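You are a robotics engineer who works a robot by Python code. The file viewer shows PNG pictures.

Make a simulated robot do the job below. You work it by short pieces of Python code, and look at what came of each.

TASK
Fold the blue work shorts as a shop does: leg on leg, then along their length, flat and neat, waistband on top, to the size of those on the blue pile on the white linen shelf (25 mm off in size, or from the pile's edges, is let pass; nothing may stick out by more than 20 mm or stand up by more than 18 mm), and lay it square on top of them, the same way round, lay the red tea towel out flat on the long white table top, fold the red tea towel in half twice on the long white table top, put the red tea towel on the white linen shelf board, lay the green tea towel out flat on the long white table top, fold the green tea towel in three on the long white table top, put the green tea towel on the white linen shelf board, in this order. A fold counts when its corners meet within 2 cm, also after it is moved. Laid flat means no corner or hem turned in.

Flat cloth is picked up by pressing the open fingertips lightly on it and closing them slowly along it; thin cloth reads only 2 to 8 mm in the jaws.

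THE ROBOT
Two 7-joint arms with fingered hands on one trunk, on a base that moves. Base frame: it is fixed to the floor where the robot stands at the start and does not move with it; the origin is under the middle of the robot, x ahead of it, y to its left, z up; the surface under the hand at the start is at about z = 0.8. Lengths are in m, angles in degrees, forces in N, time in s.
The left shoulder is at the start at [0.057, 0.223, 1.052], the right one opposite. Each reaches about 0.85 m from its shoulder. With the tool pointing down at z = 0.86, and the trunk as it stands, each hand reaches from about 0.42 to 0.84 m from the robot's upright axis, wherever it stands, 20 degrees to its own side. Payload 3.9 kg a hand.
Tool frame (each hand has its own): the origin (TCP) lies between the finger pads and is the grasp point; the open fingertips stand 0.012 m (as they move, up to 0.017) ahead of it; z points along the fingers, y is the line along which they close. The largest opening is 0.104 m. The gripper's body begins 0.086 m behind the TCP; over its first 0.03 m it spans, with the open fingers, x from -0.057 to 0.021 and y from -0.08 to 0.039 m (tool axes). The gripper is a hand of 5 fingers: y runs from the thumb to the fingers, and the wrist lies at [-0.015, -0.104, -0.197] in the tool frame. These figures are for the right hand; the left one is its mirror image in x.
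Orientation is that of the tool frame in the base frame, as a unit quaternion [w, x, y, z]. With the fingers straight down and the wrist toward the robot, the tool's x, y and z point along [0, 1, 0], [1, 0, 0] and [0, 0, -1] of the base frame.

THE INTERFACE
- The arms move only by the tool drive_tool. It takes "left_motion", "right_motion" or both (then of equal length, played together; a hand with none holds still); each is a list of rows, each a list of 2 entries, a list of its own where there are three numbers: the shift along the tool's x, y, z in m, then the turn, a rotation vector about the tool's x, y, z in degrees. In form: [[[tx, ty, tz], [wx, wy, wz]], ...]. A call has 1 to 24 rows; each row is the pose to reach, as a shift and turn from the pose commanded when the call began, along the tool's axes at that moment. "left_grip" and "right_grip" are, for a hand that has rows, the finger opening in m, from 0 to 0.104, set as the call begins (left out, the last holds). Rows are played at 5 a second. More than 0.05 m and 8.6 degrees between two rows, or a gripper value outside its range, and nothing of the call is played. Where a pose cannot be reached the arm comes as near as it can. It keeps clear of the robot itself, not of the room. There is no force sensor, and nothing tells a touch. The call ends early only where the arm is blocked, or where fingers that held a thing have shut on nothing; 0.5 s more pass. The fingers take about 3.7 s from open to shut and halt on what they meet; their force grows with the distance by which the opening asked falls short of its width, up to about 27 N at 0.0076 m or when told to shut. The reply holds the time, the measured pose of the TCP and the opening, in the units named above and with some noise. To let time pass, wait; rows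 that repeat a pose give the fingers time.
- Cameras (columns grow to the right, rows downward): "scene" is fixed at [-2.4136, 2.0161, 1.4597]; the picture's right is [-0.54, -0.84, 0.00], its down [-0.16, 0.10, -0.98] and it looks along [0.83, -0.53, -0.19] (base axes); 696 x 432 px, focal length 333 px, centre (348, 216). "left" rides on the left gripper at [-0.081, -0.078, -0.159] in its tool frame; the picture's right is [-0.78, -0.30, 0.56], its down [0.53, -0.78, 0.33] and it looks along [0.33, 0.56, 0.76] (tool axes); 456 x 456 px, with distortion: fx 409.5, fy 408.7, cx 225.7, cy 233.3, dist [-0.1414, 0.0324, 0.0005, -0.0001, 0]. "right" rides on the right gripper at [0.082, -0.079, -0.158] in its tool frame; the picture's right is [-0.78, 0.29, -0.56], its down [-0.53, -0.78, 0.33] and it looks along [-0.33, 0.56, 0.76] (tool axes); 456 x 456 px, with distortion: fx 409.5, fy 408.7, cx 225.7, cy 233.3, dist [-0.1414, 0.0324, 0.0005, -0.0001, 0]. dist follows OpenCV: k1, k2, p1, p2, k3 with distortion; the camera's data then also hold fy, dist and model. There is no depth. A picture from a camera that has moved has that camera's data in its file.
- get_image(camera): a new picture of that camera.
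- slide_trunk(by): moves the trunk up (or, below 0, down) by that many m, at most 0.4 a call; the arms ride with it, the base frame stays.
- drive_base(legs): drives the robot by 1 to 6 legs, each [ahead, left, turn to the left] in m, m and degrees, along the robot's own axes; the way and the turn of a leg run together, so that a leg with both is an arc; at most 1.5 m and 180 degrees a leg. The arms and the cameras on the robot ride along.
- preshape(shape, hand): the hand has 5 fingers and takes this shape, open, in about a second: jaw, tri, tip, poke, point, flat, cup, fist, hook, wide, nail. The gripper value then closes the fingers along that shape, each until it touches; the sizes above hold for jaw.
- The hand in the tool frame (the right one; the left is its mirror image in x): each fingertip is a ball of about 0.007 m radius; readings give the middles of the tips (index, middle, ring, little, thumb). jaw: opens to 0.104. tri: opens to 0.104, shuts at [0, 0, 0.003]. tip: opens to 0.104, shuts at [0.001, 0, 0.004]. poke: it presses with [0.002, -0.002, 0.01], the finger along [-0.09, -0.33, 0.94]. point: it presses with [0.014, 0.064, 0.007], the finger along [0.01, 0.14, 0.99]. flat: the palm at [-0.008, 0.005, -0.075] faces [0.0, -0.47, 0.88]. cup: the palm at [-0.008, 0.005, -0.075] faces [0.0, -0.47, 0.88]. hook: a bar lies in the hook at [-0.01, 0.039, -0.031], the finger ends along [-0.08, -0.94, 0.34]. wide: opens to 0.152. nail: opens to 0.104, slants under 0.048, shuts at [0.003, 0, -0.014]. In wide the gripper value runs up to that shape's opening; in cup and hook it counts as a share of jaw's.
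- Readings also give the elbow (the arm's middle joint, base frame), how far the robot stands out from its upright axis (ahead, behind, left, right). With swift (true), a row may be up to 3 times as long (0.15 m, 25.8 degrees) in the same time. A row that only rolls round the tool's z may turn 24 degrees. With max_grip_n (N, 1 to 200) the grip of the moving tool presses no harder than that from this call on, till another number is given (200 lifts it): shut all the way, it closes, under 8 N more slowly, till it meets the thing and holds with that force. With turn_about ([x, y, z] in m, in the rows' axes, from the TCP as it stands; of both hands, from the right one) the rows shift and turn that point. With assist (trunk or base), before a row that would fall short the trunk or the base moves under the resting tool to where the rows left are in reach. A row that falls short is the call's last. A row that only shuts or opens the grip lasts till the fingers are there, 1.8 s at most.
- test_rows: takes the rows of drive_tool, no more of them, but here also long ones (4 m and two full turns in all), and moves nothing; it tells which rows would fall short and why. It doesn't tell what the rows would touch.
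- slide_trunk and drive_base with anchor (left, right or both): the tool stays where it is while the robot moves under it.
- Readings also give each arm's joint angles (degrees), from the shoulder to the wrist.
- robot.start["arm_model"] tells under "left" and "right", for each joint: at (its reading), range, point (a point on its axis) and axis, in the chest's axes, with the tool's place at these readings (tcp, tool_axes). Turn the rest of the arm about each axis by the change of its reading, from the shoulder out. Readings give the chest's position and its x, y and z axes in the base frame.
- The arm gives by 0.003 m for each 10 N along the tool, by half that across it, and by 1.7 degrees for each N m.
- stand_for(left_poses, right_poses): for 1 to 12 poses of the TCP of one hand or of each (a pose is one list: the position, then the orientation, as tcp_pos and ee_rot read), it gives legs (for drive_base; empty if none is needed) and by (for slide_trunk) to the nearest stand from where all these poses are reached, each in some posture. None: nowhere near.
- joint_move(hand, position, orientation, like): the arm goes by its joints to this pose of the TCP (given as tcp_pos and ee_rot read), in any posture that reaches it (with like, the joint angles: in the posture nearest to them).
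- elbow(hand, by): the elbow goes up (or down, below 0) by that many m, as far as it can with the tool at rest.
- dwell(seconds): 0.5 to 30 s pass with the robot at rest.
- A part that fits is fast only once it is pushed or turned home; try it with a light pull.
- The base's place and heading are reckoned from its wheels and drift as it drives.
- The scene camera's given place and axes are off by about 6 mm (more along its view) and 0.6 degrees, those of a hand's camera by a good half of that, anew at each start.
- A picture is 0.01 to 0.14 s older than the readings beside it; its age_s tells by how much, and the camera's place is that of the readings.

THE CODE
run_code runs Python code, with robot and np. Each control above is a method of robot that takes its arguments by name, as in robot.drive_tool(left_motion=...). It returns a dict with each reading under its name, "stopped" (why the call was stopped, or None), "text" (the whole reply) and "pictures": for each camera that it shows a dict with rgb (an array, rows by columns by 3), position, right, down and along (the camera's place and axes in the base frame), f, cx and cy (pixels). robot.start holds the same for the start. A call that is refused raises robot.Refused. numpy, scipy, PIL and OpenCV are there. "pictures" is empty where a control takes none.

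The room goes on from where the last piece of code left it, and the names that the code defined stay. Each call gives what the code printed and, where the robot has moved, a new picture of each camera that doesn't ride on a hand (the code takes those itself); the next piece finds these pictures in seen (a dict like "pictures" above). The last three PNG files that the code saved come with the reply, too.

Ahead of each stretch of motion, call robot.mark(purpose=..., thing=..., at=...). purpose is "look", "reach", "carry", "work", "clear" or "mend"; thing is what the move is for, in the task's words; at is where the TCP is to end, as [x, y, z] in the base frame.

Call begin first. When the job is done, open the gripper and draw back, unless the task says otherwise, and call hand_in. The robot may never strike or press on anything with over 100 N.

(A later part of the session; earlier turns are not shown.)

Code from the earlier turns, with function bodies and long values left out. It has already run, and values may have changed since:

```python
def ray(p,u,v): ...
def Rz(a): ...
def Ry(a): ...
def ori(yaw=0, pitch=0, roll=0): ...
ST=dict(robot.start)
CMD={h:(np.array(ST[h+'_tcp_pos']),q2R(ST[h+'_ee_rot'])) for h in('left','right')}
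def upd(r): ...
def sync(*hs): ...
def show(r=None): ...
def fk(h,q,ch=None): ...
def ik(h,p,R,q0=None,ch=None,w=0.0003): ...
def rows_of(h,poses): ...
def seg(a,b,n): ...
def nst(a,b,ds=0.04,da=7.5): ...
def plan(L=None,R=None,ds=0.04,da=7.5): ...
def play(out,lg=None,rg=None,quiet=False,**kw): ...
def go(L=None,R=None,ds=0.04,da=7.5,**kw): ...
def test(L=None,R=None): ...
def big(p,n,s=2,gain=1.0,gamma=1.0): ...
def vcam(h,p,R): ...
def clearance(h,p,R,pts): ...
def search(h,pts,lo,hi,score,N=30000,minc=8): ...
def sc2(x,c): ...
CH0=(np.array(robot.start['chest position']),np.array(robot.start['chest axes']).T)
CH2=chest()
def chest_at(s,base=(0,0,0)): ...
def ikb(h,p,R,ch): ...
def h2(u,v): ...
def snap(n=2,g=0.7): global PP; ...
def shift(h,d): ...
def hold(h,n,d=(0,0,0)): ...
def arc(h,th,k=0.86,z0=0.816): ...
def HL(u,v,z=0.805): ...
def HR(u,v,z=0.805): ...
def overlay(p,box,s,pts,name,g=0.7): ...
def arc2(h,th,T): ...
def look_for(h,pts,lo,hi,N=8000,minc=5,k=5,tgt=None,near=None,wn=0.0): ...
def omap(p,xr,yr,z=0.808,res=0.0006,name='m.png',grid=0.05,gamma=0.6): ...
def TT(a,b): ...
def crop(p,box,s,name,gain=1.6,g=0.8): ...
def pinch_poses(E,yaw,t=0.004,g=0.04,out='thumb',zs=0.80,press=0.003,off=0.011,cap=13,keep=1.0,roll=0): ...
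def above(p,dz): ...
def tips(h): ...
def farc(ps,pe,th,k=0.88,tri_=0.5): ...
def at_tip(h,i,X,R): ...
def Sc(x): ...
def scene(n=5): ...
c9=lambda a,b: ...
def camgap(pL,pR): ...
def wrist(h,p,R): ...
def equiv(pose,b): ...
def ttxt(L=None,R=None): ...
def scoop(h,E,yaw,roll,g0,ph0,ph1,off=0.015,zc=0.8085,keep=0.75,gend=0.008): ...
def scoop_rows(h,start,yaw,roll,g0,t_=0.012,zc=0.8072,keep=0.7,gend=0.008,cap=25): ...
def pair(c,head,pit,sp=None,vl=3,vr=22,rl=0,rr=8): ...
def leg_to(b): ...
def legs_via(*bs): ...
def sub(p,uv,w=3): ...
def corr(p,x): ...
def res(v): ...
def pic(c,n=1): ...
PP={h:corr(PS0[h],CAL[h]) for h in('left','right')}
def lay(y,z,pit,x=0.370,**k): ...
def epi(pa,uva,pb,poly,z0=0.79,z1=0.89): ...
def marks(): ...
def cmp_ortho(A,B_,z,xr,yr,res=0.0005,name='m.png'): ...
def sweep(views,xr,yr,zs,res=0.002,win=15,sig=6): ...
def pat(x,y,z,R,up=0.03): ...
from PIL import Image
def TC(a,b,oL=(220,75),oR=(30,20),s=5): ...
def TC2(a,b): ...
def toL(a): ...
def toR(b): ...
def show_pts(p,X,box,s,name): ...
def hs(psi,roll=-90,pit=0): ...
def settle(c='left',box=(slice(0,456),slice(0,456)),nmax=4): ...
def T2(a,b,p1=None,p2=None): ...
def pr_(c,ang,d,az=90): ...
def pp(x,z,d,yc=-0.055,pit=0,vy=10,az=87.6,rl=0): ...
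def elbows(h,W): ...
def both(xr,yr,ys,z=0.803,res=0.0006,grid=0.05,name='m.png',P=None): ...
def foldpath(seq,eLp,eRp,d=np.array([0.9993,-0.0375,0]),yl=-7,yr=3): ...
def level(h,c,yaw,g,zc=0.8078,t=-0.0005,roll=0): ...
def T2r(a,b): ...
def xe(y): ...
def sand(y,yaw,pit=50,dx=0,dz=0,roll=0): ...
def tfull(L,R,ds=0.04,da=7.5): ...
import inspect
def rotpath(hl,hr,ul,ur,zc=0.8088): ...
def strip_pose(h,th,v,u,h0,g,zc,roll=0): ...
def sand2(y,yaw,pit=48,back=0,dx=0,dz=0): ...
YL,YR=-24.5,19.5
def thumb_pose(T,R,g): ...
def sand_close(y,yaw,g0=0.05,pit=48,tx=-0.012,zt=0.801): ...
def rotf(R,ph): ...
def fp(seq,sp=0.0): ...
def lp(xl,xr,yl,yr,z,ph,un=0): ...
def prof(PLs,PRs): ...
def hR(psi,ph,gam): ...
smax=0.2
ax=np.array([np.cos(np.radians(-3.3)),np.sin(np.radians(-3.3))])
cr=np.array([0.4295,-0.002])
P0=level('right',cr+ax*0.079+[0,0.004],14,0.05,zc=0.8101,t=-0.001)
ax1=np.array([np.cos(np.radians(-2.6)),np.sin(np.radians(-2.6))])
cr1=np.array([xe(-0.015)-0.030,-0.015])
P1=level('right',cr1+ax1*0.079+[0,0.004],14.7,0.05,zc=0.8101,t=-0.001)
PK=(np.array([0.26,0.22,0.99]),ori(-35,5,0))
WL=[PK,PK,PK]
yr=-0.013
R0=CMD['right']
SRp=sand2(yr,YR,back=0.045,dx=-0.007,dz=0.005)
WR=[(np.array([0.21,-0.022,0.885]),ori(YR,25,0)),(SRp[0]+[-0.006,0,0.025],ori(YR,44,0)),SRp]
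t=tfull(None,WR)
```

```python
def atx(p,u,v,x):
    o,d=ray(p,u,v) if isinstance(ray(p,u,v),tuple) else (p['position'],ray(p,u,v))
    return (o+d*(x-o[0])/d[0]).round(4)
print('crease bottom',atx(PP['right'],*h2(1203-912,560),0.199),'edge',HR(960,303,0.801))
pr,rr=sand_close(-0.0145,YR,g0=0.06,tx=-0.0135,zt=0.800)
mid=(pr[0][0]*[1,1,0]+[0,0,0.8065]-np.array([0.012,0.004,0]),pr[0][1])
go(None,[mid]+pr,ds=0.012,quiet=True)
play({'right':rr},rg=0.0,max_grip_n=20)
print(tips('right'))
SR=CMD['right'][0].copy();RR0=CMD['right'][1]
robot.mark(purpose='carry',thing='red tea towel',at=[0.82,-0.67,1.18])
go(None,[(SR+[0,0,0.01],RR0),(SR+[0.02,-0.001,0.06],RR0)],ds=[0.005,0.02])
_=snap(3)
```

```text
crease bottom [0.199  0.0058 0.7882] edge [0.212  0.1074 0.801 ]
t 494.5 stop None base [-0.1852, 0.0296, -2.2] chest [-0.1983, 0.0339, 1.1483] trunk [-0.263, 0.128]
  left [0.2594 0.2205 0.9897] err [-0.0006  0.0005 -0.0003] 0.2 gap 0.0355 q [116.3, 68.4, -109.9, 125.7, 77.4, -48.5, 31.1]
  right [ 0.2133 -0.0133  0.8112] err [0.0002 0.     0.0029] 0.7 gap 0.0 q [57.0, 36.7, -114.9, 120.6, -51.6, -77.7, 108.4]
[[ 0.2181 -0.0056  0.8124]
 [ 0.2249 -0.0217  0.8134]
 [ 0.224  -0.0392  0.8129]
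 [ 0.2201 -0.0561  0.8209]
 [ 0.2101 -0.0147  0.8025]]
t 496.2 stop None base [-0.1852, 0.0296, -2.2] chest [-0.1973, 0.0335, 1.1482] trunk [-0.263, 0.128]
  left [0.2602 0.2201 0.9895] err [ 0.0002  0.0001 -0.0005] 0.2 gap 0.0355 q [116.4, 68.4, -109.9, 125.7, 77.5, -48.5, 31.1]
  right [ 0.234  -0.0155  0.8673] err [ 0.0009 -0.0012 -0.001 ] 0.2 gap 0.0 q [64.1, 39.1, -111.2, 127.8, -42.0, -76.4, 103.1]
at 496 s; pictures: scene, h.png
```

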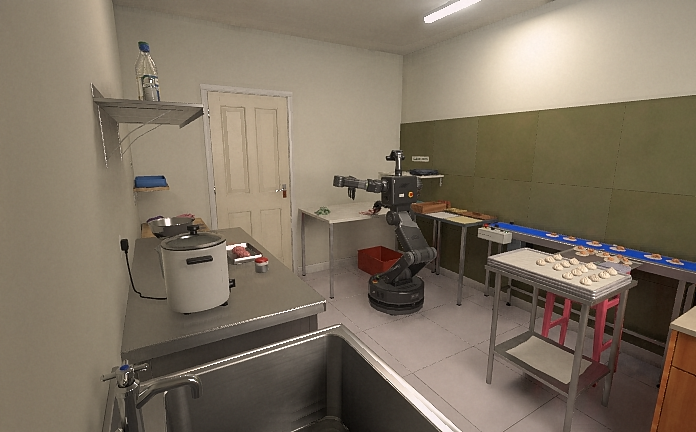

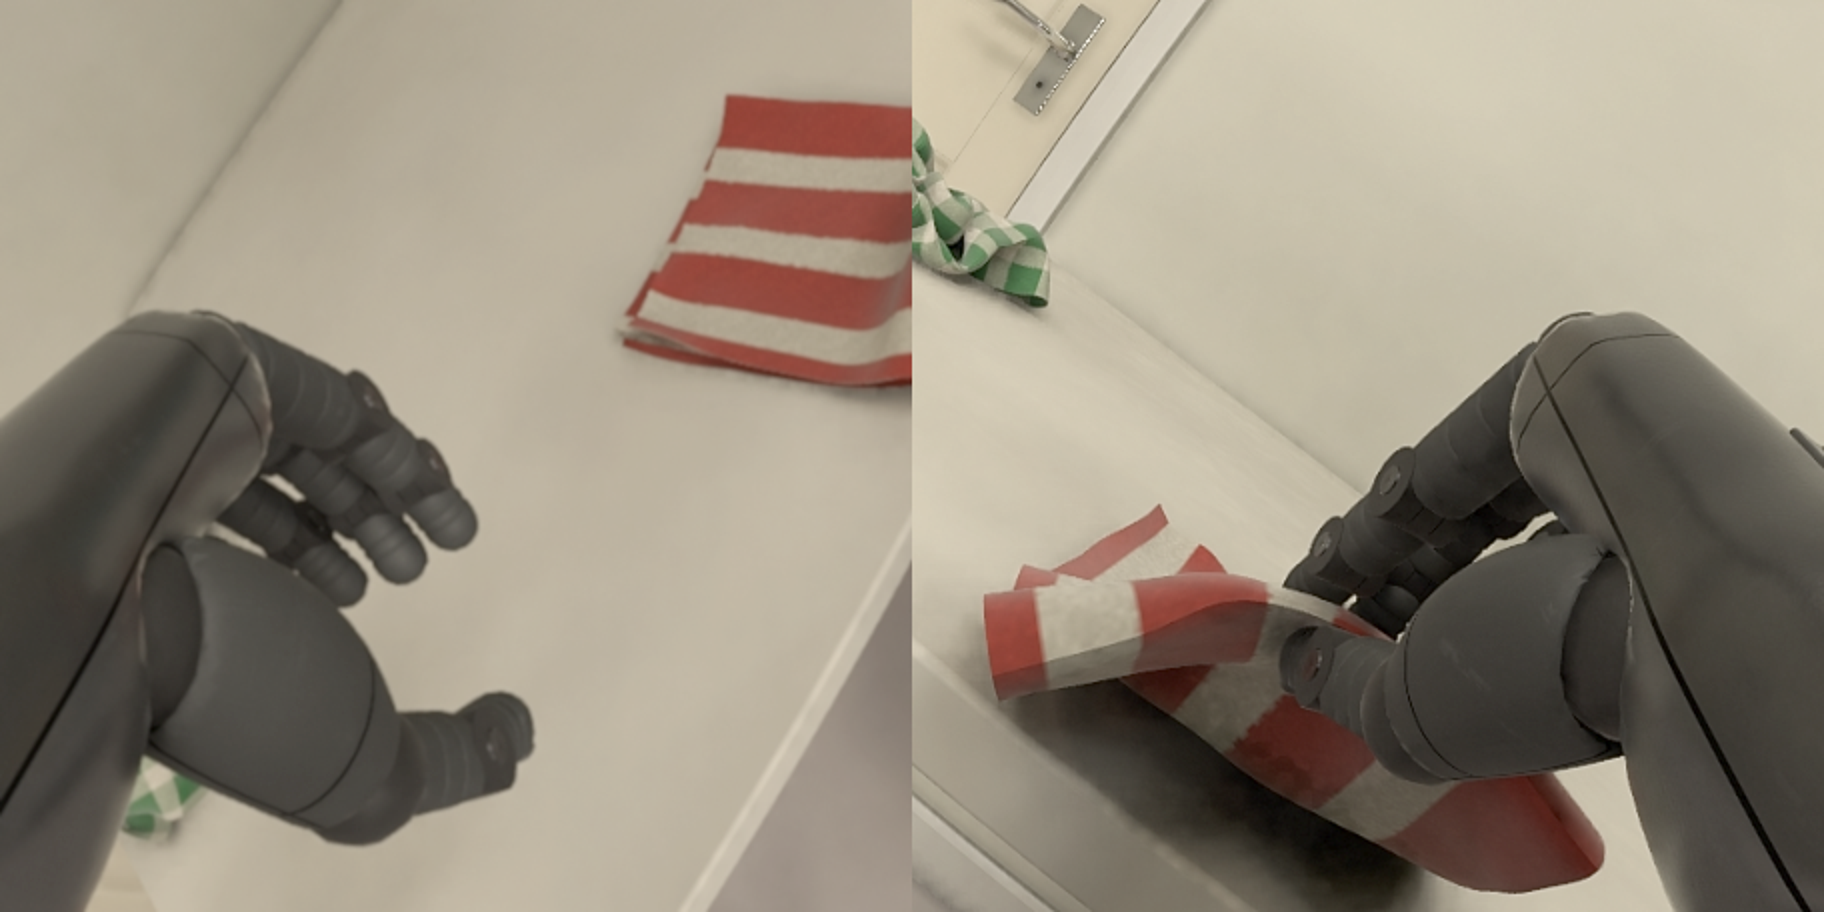

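```python
WR=[(np.array([0.29,-0.018,0.95]),hR(-2.6,12,22)),(np.array([0.36,-0.02,1.03]),hR(-2.6,22,22)),(np.array([0.37,-0.02,1.06]),hR(-2.6,22,22))]
WL=[CMD['left'],(np.array([0.27,0.23,1.0]),ori(-45,25,0)),(np.array([0.27,0.23,1.0]),ori(-45,30,0))]
t=tfull(WL,WR);print(t)
if t.startswith('every'):
    go(WL,WR,ds=0.02,da=6)
    _=snap(3)
```

```text
every row is in reach
t 499.4 stop None base [-0.1852, 0.0296, -2.2] chest [-0.197, 0.0338, 1.148] trunk [-0.263, 0.128]
  left [0.2705 0.2306 0.9996] err [ 0.0005  0.0006 -0.0004] 0.2 gap 0.0355 q [108.1, 82.9, -111.2, 126.6, 84.3, -16.6, 3.3]
  right [ 0.3705 -0.0204  1.0594] err [ 0.0005 -0.0004 -0.0006] 0.3 gap 0.0 q [102.8, 38.7, -94.3, 112.9, 37.9, -53.4, 80.6]
at 502 s; pictures: scene, h.png
```

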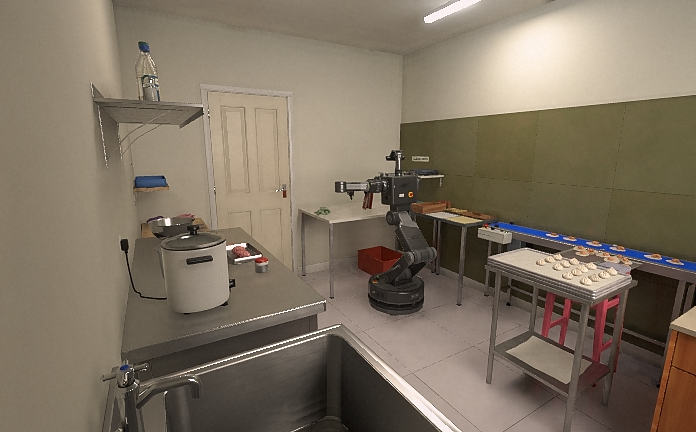

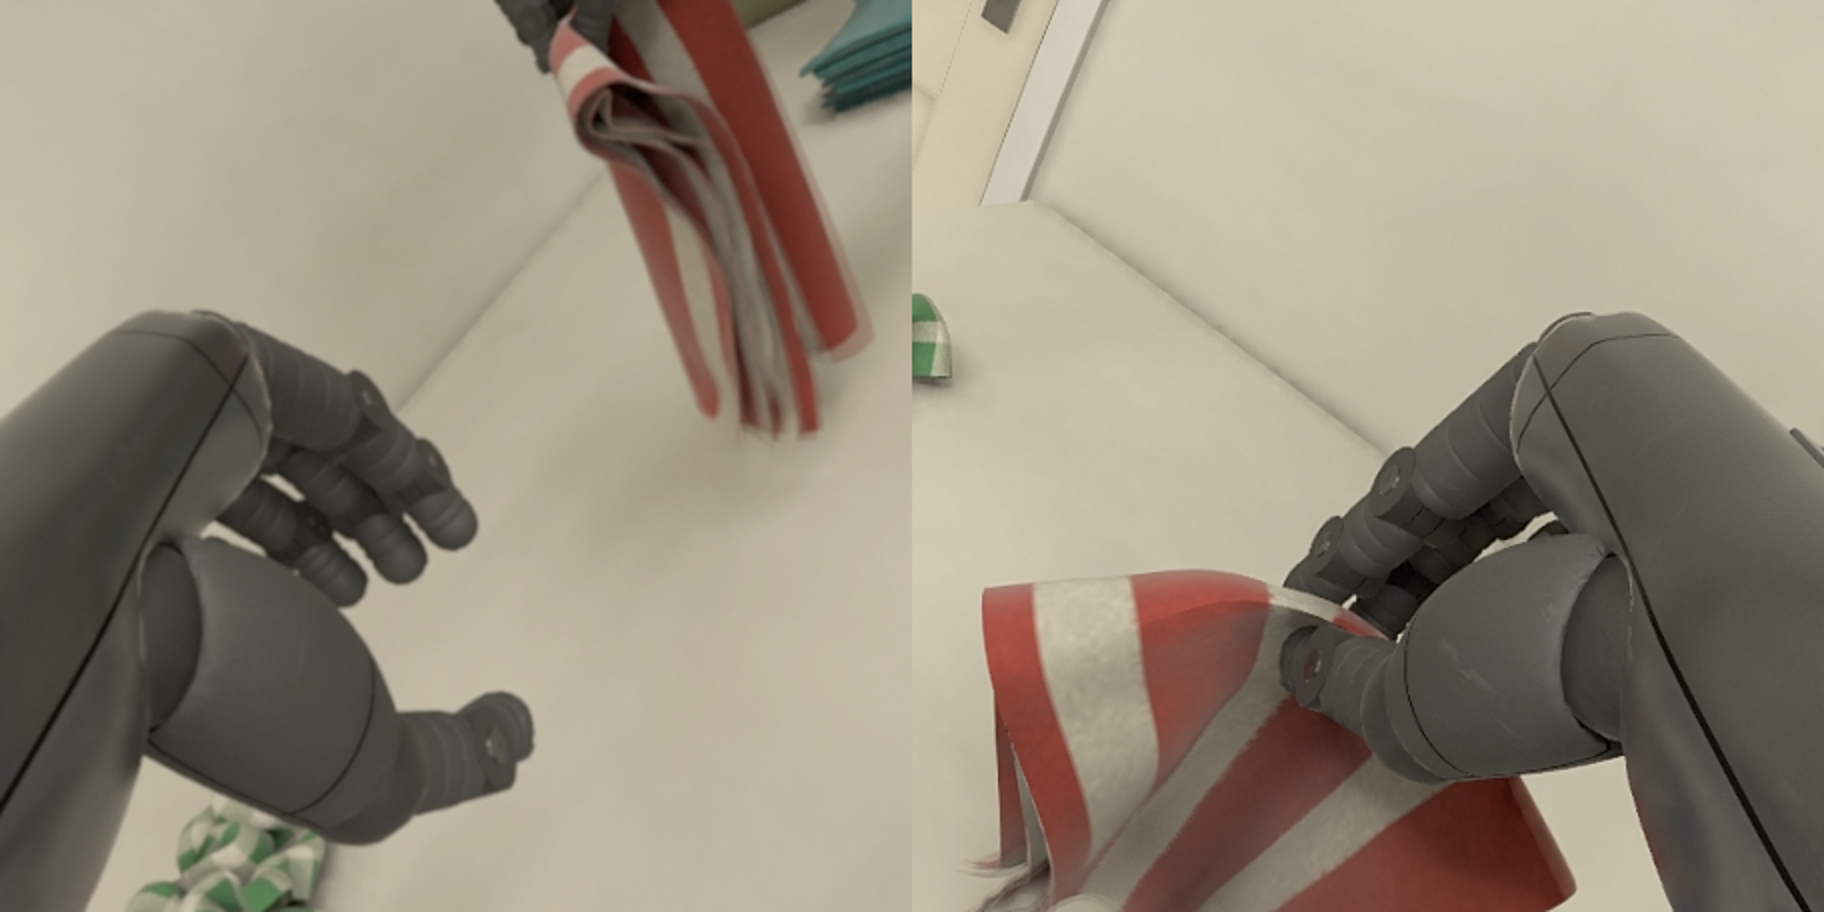

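```python
import time
time.sleep(1.5)
_=snap(1)
s=scene(3);crop(s,(330,160,410,225),10,'s.png',gain=1.2)
```

```text
at 503 s; pictures: h.png, s.png
```

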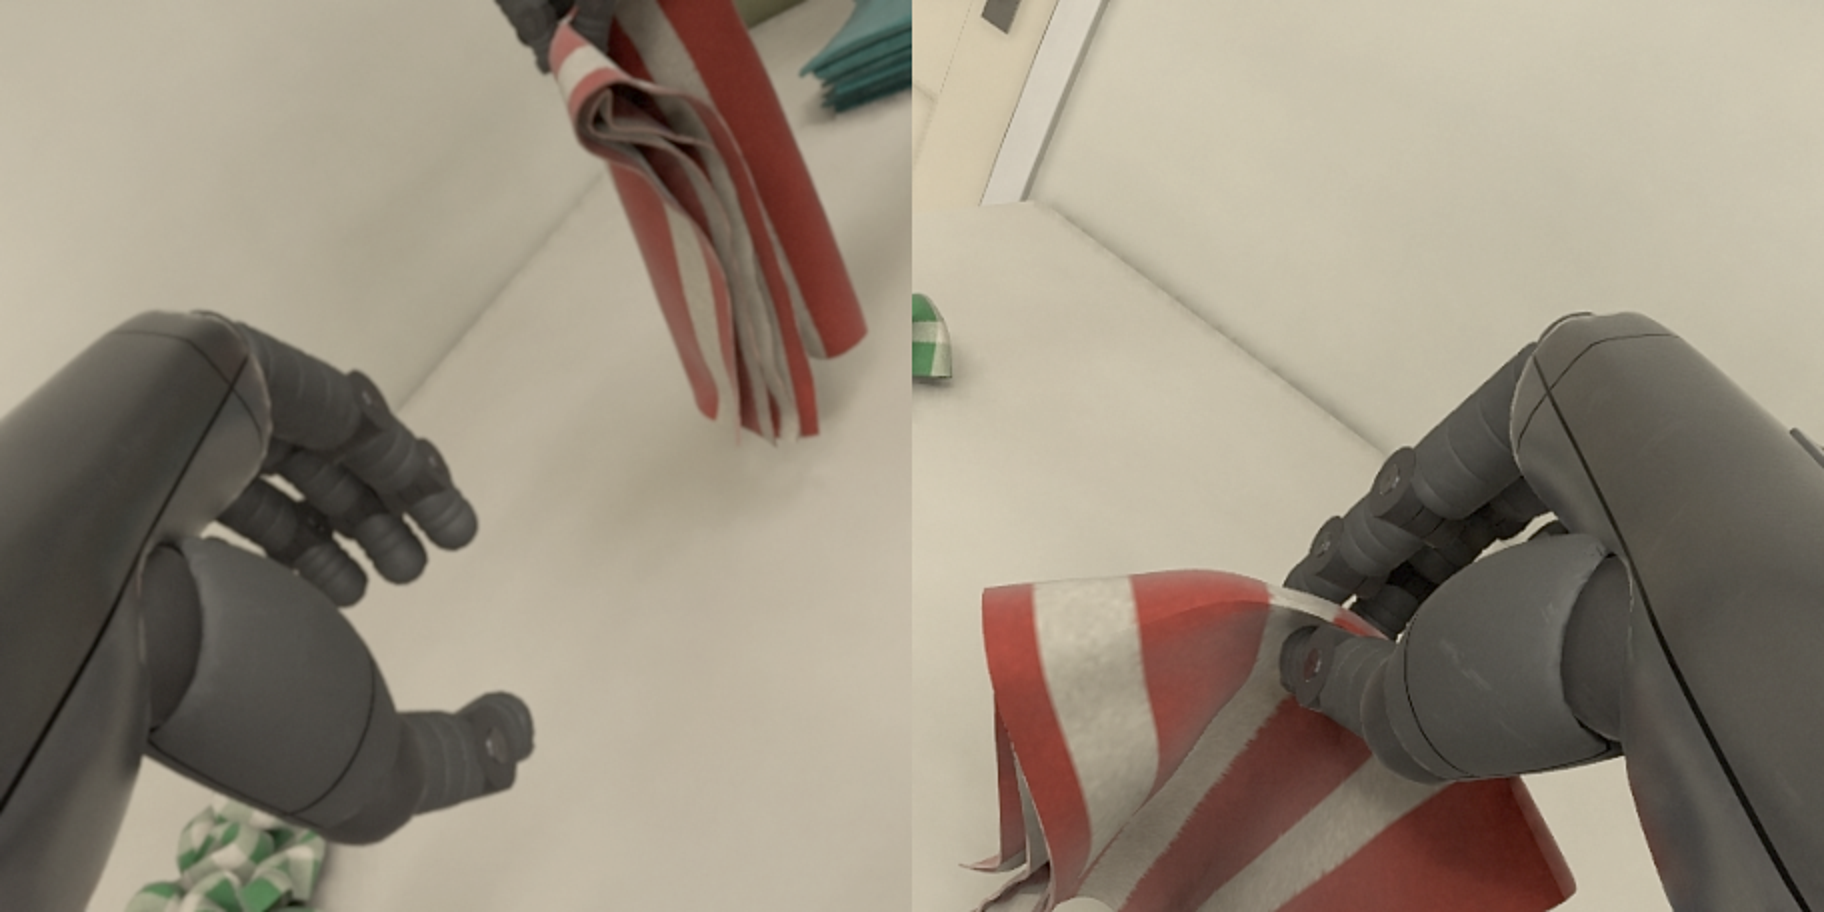

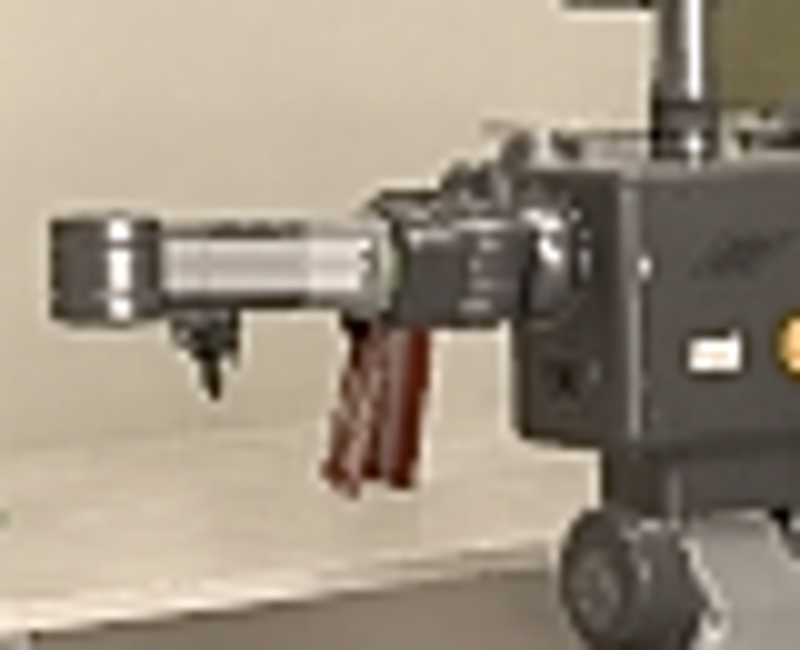

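```python
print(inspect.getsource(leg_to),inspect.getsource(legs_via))
B=(0.05,-0.205,40)
ch=chest_at(0.213,B)
path=[((0.69,-0.24,1.43),hR(-12,22,22)),((0.80,-0.52,1.43),hR(-60,15,22)),((0.825,-0.70,1.42),hR(-88,5,22)),((0.825,-0.885,1.39),hR(-92,-5,22)),((0.83,-0.78,1.28),hR(-92,-5,22)),((0.835,-0.66,1.185),hR(-92,0,22)),((0.84,-0.60,1.18),hR(-92,0,22))]
q=None
for p,R in path:
    if q is None: q,e,ea=ik('right',np.array(p),R,ST['right_joint angles'],ch)
    else: q,e,ea=ik('right',np.array(p),R,q,ch)
    print(p,q,e,ea,fk('right',q,ch)[2][3].round(3))
```

```text
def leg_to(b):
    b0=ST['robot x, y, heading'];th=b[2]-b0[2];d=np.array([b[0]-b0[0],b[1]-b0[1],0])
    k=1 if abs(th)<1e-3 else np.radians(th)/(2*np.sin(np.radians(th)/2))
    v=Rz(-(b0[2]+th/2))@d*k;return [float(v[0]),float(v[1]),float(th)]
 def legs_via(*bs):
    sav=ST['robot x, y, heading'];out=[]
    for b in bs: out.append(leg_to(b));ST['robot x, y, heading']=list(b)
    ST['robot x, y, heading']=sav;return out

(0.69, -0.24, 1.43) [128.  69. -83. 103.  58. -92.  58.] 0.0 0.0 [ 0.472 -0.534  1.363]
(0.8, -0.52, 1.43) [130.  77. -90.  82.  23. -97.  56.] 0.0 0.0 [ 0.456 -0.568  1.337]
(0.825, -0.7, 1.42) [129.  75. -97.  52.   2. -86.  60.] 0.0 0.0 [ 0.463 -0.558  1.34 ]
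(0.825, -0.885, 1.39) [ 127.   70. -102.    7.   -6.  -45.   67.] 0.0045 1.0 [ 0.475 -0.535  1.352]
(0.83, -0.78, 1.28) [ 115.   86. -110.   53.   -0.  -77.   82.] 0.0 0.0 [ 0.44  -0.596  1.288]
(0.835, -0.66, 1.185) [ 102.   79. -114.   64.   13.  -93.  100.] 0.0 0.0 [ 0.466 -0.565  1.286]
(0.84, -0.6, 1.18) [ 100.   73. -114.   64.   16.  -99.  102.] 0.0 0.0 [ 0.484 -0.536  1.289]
at 503 s; pictures: none, as the robot has not moved
```

```python
r=robot.slide_trunk(by=0.125);upd(r);sync('left','right');show()
b=ST['robot x, y, heading']
WR=[(np.array([0.37,-0.15,1.32]),hR(-14,22,22)),(np.array([0.29,-0.39,1.44]),hR(-52,20,22))]
t=tfull(None,WR);print(t)
if t.startswith('every'):
    go(None,WR,ds=0.03,da=5)
    print(ST['right_elbow'])
    _=snap(1)
print(legs_via((-0.03,-0.05,35),(0.045,-0.2,55)))
```

```text
t 505.6 stop None base [-0.1852, 0.0296, -2.2] chest [-0.2139, 0.0347, 1.2737] trunk [-0.388, 0.003]
  left [0.2706 0.2305 1.1241] err [0. 0. 0.] 0.0 gap 0.0355 q [59.8, 79.6, -63.0, 123.2, 84.8, -23.6, -0.7]
  right [ 0.3709 -0.0202  1.1838] err [0. 0. 0.] 0.0 gap 0.0 q [68.4, 30.8, -56.2, 109.0, 33.8, -68.0, 52.8]
every row is in reach
t 510.5 stop None base [-0.1852, 0.0296, -2.2] chest [-0.2147, 0.0333, 1.2794] trunk [-0.388, 0.003]
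  left [0.2705 0.2293 1.1245] err [-0.0001 -0.0012  0.0004] 0.0 gap 0.0355 q [59.3, 79.4, -63.5, 122.9, 84.4, -22.8, -1.0]
  right [ 0.2874 -0.3904  1.4397] err [-0.0026 -0.0004 -0.0003] 0.2 gap 0.0 q [96.2, 55.8, -40.1, 102.8, 40.9, -105.7, 48.1]
[-0.002, -0.462, 1.316]
[[0.128659070062635, -0.1223179154990485, 37.2], [-0.05330321484235183, -0.15990964452705542, 20.0]]
at 512 s; pictures: scene, h.png
```

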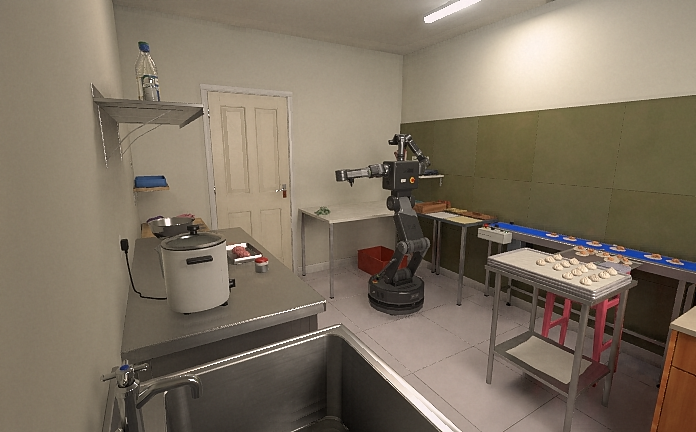

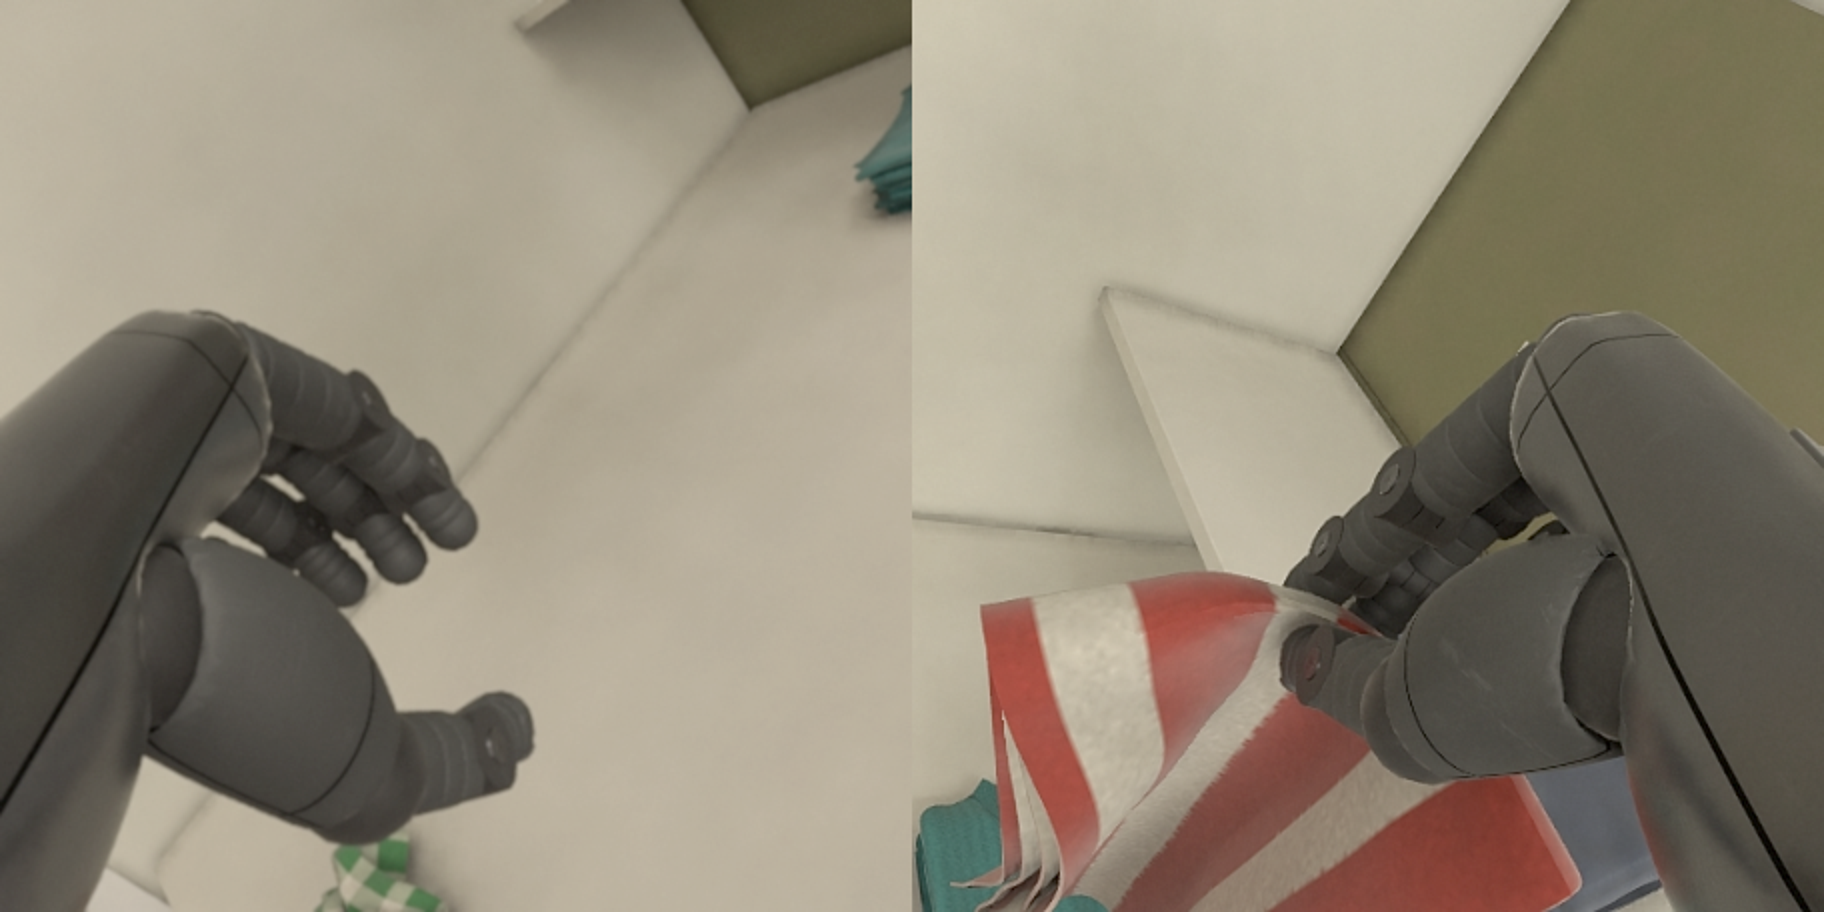

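```python
print(HR(1108,291,1.161),HR(1338,352,1.161),HR(1225,568,1.161),HR(1405,445,1.161))
r=robot.drive_base(legs=legs_via((-0.03,-0.05,35),(0.045,-0.2,55)));upd(r);sync('left','right');show();print(r['text'][:200])
print(ST['right_elbow'])
_=snap(1)
```

```text
[ 0.979  -0.6529  1.161 ] [ 0.9802 -1.002   1.161 ] [ 0.5648 -0.632   1.161 ] [ 0.7812 -0.9953  1.161 ]
t 516.5 stop None base [0.0466, -0.1947, 55.1] chest [0.0264, -0.2189, 1.2794] trunk [-0.394, -0.002]
  left [0.1227 0.2953 1.1271] err [0. 0. 0.] 0.0 gap 0.0355 q [59.5, 79.4, -63.3, 123.0, 84.6, -23.2, -0.9]
  right [ 0.6534 -0.0237  1.4425] err [0. 0. 0.] 0.0 gap 0.0 q [96.7, 55.4, -40.1, 102.4, 40.8, -106.0, 47.9]
clock: 516.5
left_tcp_pos: [0.1227, 0.2953, 1.1271]
left_ee_rot: [0.162, 0.604, 0.754, 0.201]
left_finger_gap: 0.0355
left_shape: jaw
left_fingertips: [[-0.0064, 0.0245, 0.0037], [0.0113, 0.0243, 0.00
[0.558, -0.304, 1.318]
at 518 s; pictures: scene, h.png
```

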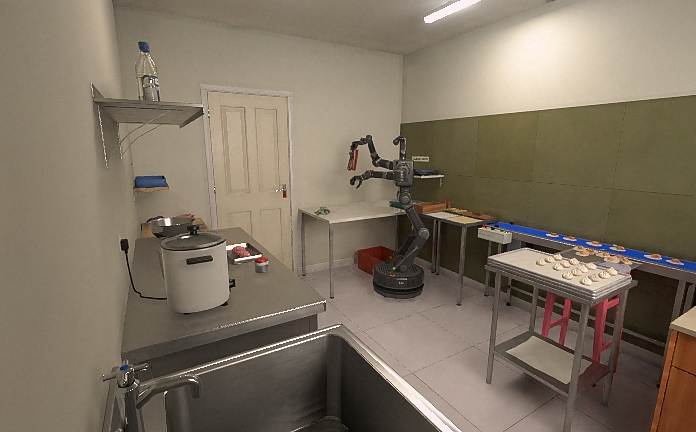

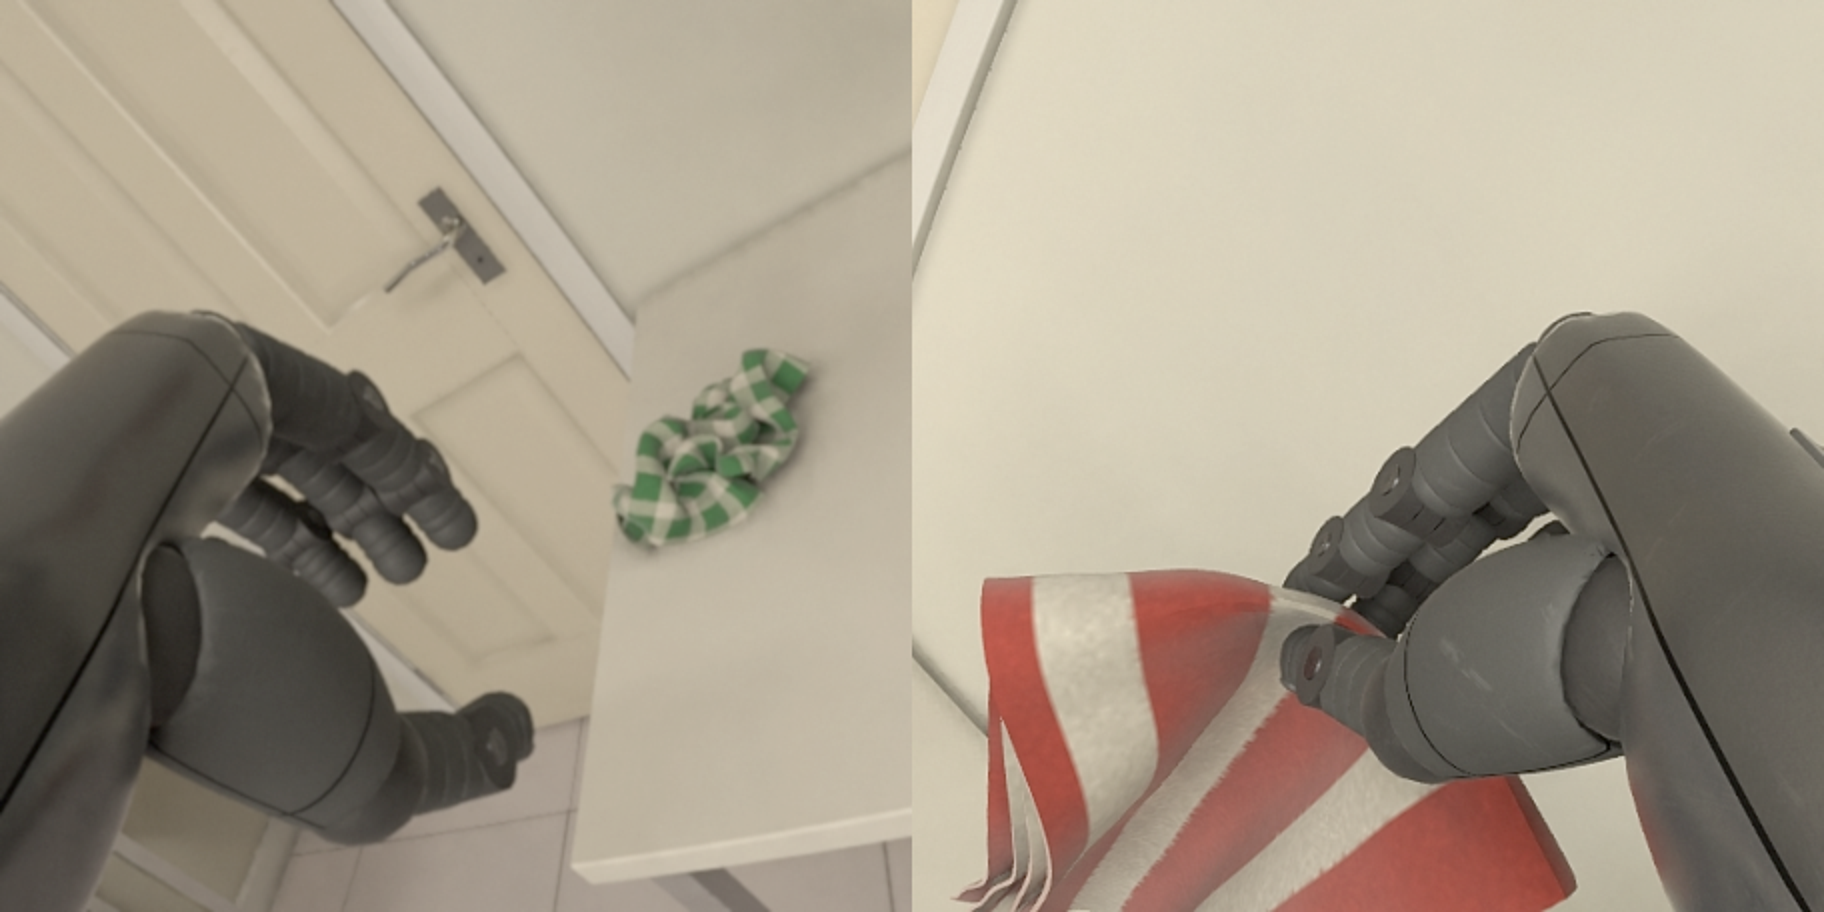

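```python
PG1=PP['left']
WR=[(np.array([0.76,-0.30,1.44]),hR(-35,12,22)),(np.array([0.80,-0.54,1.435]),hR(-72,8,22))]
t=tfull(None,WR);print(t)
if t.startswith('every'):
    go(None,WR,ds=0.035,da=5)
    print(ST['right_elbow'])
    _=snap(2)
    omap(PP['right'],(0.5,1.05),(-1.05,-0.55),z=1.161,res=0.0006,grid=0.05)
```

```text
every row is in reach
t 523.5 stop None base [0.0466, -0.1946, 55.2] chest [0.0262, -0.2204, 1.2791] trunk [-0.394, -0.002]
  left [0.1223 0.294  1.1277] err [-0.0004 -0.0013  0.0006] 0.1 gap 0.0355 q [59.5, 79.4, -63.3, 123.0, 84.6, -23.2, -0.9]
  right [ 0.8001 -0.5421  1.4373] err [ 0.0001 -0.0021  0.0023] 0.2 gap 0.0 q [90.6, 95.8, -42.1, 85.6, 1.5, -100.6, 45.5]
[0.489, -0.516, 1.294]
at 525 s; pictures: scene, h.png, m.png
```

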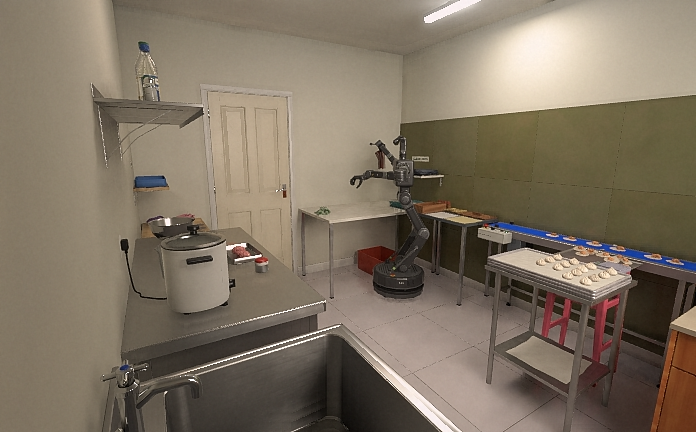

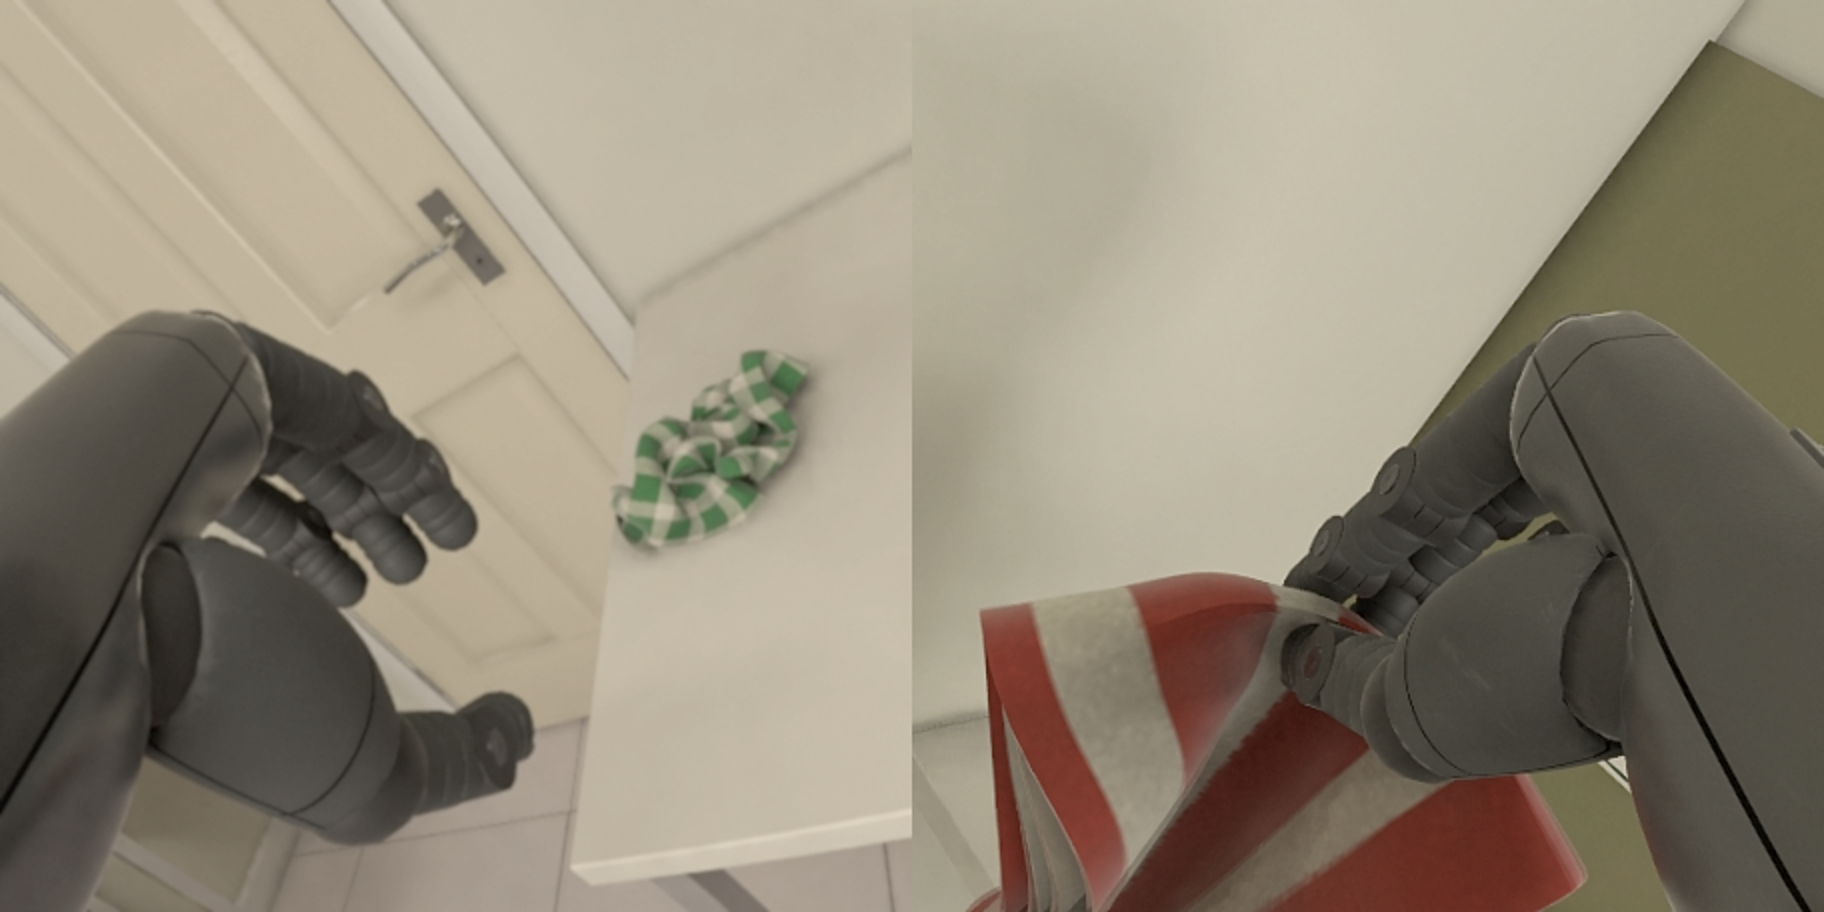

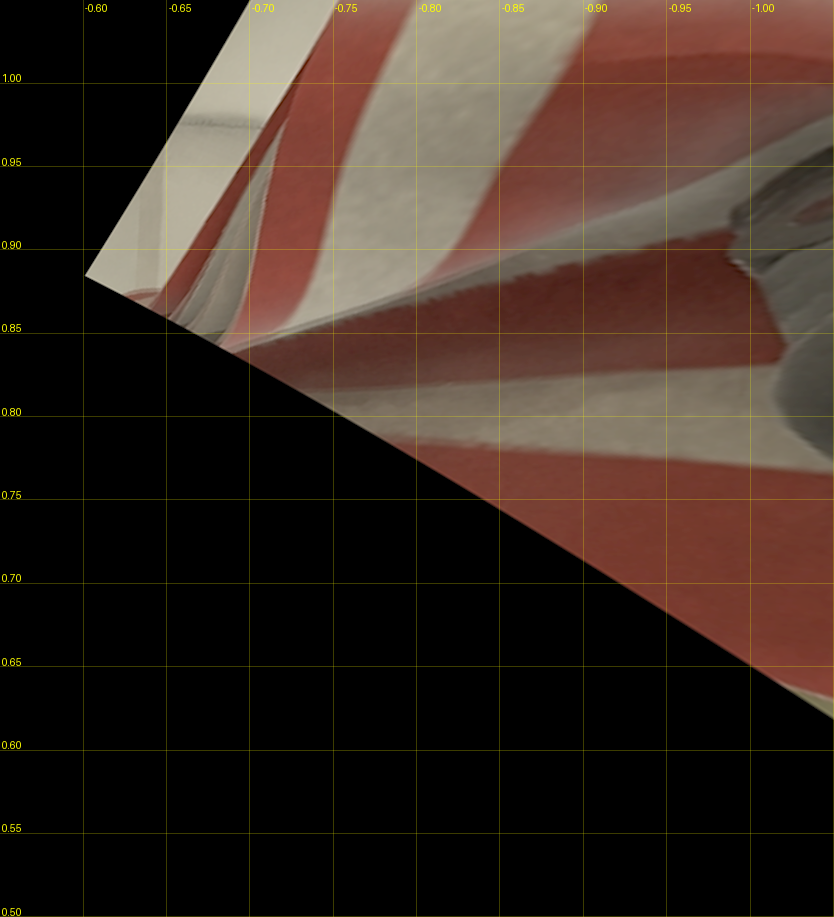

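```python
def laypath(xc,ys=-0.905):
    P=[(xc-0.02,-0.75,1.43,-84,0),(xc-0.012,ys,1.392,-86,-8),(xc-0.008,ys+0.05,1.362,-88,-8),(xc-0.005,-0.80,1.315,-90,-6),(xc-0.002,-0.745,1.256,-92,-4),(xc,-0.705,1.21,-92.4,-2),(xc,-0.682,1.19,-92.4,0)]
    return [(np.array(p[:3]),hR(p[3],p[4],22)) for p in P]
for xc,ys in [(0.845,-0.905),(0.835,-0.905),(0.835,-0.89)]:
    W=laypath(xc,ys);print(xc,ys,tfull(None,W));print(elbows('right',W))
```

```text
0.845 -0.905 right hand would fall short: row 10 (row 10: the arm is stretched; short by 0.031 m and 1.0 degrees; another posture of the arm reaches the last pose; with assist the robot looks for a place from which the rows are in reach)
[[0.473, -0.537, 1.298, 0.0], [0.48, -0.519, 1.348, 0.0122], [0.462, -0.546, 1.321, 0.0], [0.445, -0.563, 1.316, 0.0], [0.453, -0.557, 1.308, 0.0], [0.461, -0.55, 1.302, 0.0], [0.465, -0.546, 1.3, 0.0]]
0.835 -0.905 right hand would fall short: row 10 (row 10: the arm is stretched; short by 0.017 m and 1.0 degrees; another posture of the arm reaches the last pose; with assist the robot looks for a place from which the rows are in reach)
[[0.462, -0.549, 1.298, 0.0], [0.479, -0.52, 1.349, 0.0062], [0.447, -0.56, 1.316, 0.0], [0.434, -0.573, 1.308, 0.0], [0.443, -0.566, 1.3, 0.0], [0.451, -0.559, 1.295, 0.0], [0.459, -0.552, 1.291, 0.0]]
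0.835 -0.89 every row is in reach
[[0.462, -0.549, 1.298, 0.0], [0.473, -0.529, 1.343, 0.0], [0.438, -0.567, 1.329, 0.0], [0.437, -0.569, 1.321, 0.0], [0.445, -0.563, 1.313, 0.0], [0.453, -0.557, 1.307, 0.0], [0.457, -0.554, 1.303, 0.0]]
at 526 s; pictures: scene
```

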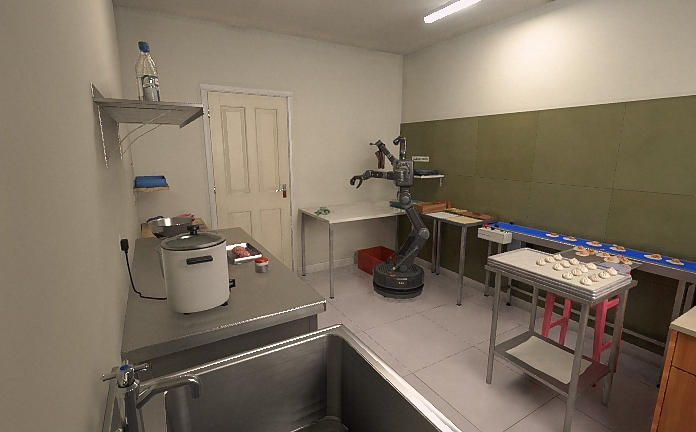

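```python
W=laypath(0.835,-0.888)
W[3]=(np.array([0.83,-0.79,1.318]),W[3][1]);W[4]=(np.array([0.833,-0.738,1.26]),W[4][1])
go(None,W[:2],ds=[0.03,0.02],da=4)
print(ST['right_elbow'])
time.sleep(1.2)
_=snap(1);Image.open('h.png').crop((912,0,1824,912)).save('a.png')
go(None,W[2:5],ds=0.018,da=4)
print(ST['right_elbow'])
_=snap(2)
```

```text
t 530.2 stop None base [0.0465, -0.1946, 55.2] chest [0.0264, -0.2215, 1.2791] trunk [-0.394, -0.002]
  left [0.1222 0.2935 1.1278] err [-0.0005 -0.0018  0.0007] 0.1 gap 0.0355 q [59.5, 79.5, -63.3, 122.9, 84.9, -23.2, -1.1]
  right [ 0.8224 -0.8905  1.3942] err [-0.0006 -0.0025  0.0022] 0.3 gap 0.0 q [46.1, 102.4, -5.0, 14.5, -16.1, -34.7, 58.4]
[0.475, -0.525, 1.342]
t 535.6 stop None base [0.0465, -0.1946, 55.2] chest [0.0264, -0.2212, 1.2793] trunk [-0.394, -0.002]
  left [0.1222 0.2935 1.1279] err [-0.0005 -0.0018  0.0008] 0.1 gap 0.0355 q [59.5, 79.5, -63.3, 123.0, 84.7, -23.1, -1.0]
  right [ 0.8337 -0.7387  1.2599] err [ 0.0007 -0.0007 -0.0001] 0.1 gap 0.0 q [100.0, 108.4, -89.5, 62.6, -4.9, -79.2, 80.8]
[0.445, -0.563, 1.265]
at 536 s; pictures: scene, a.png, h.png
```

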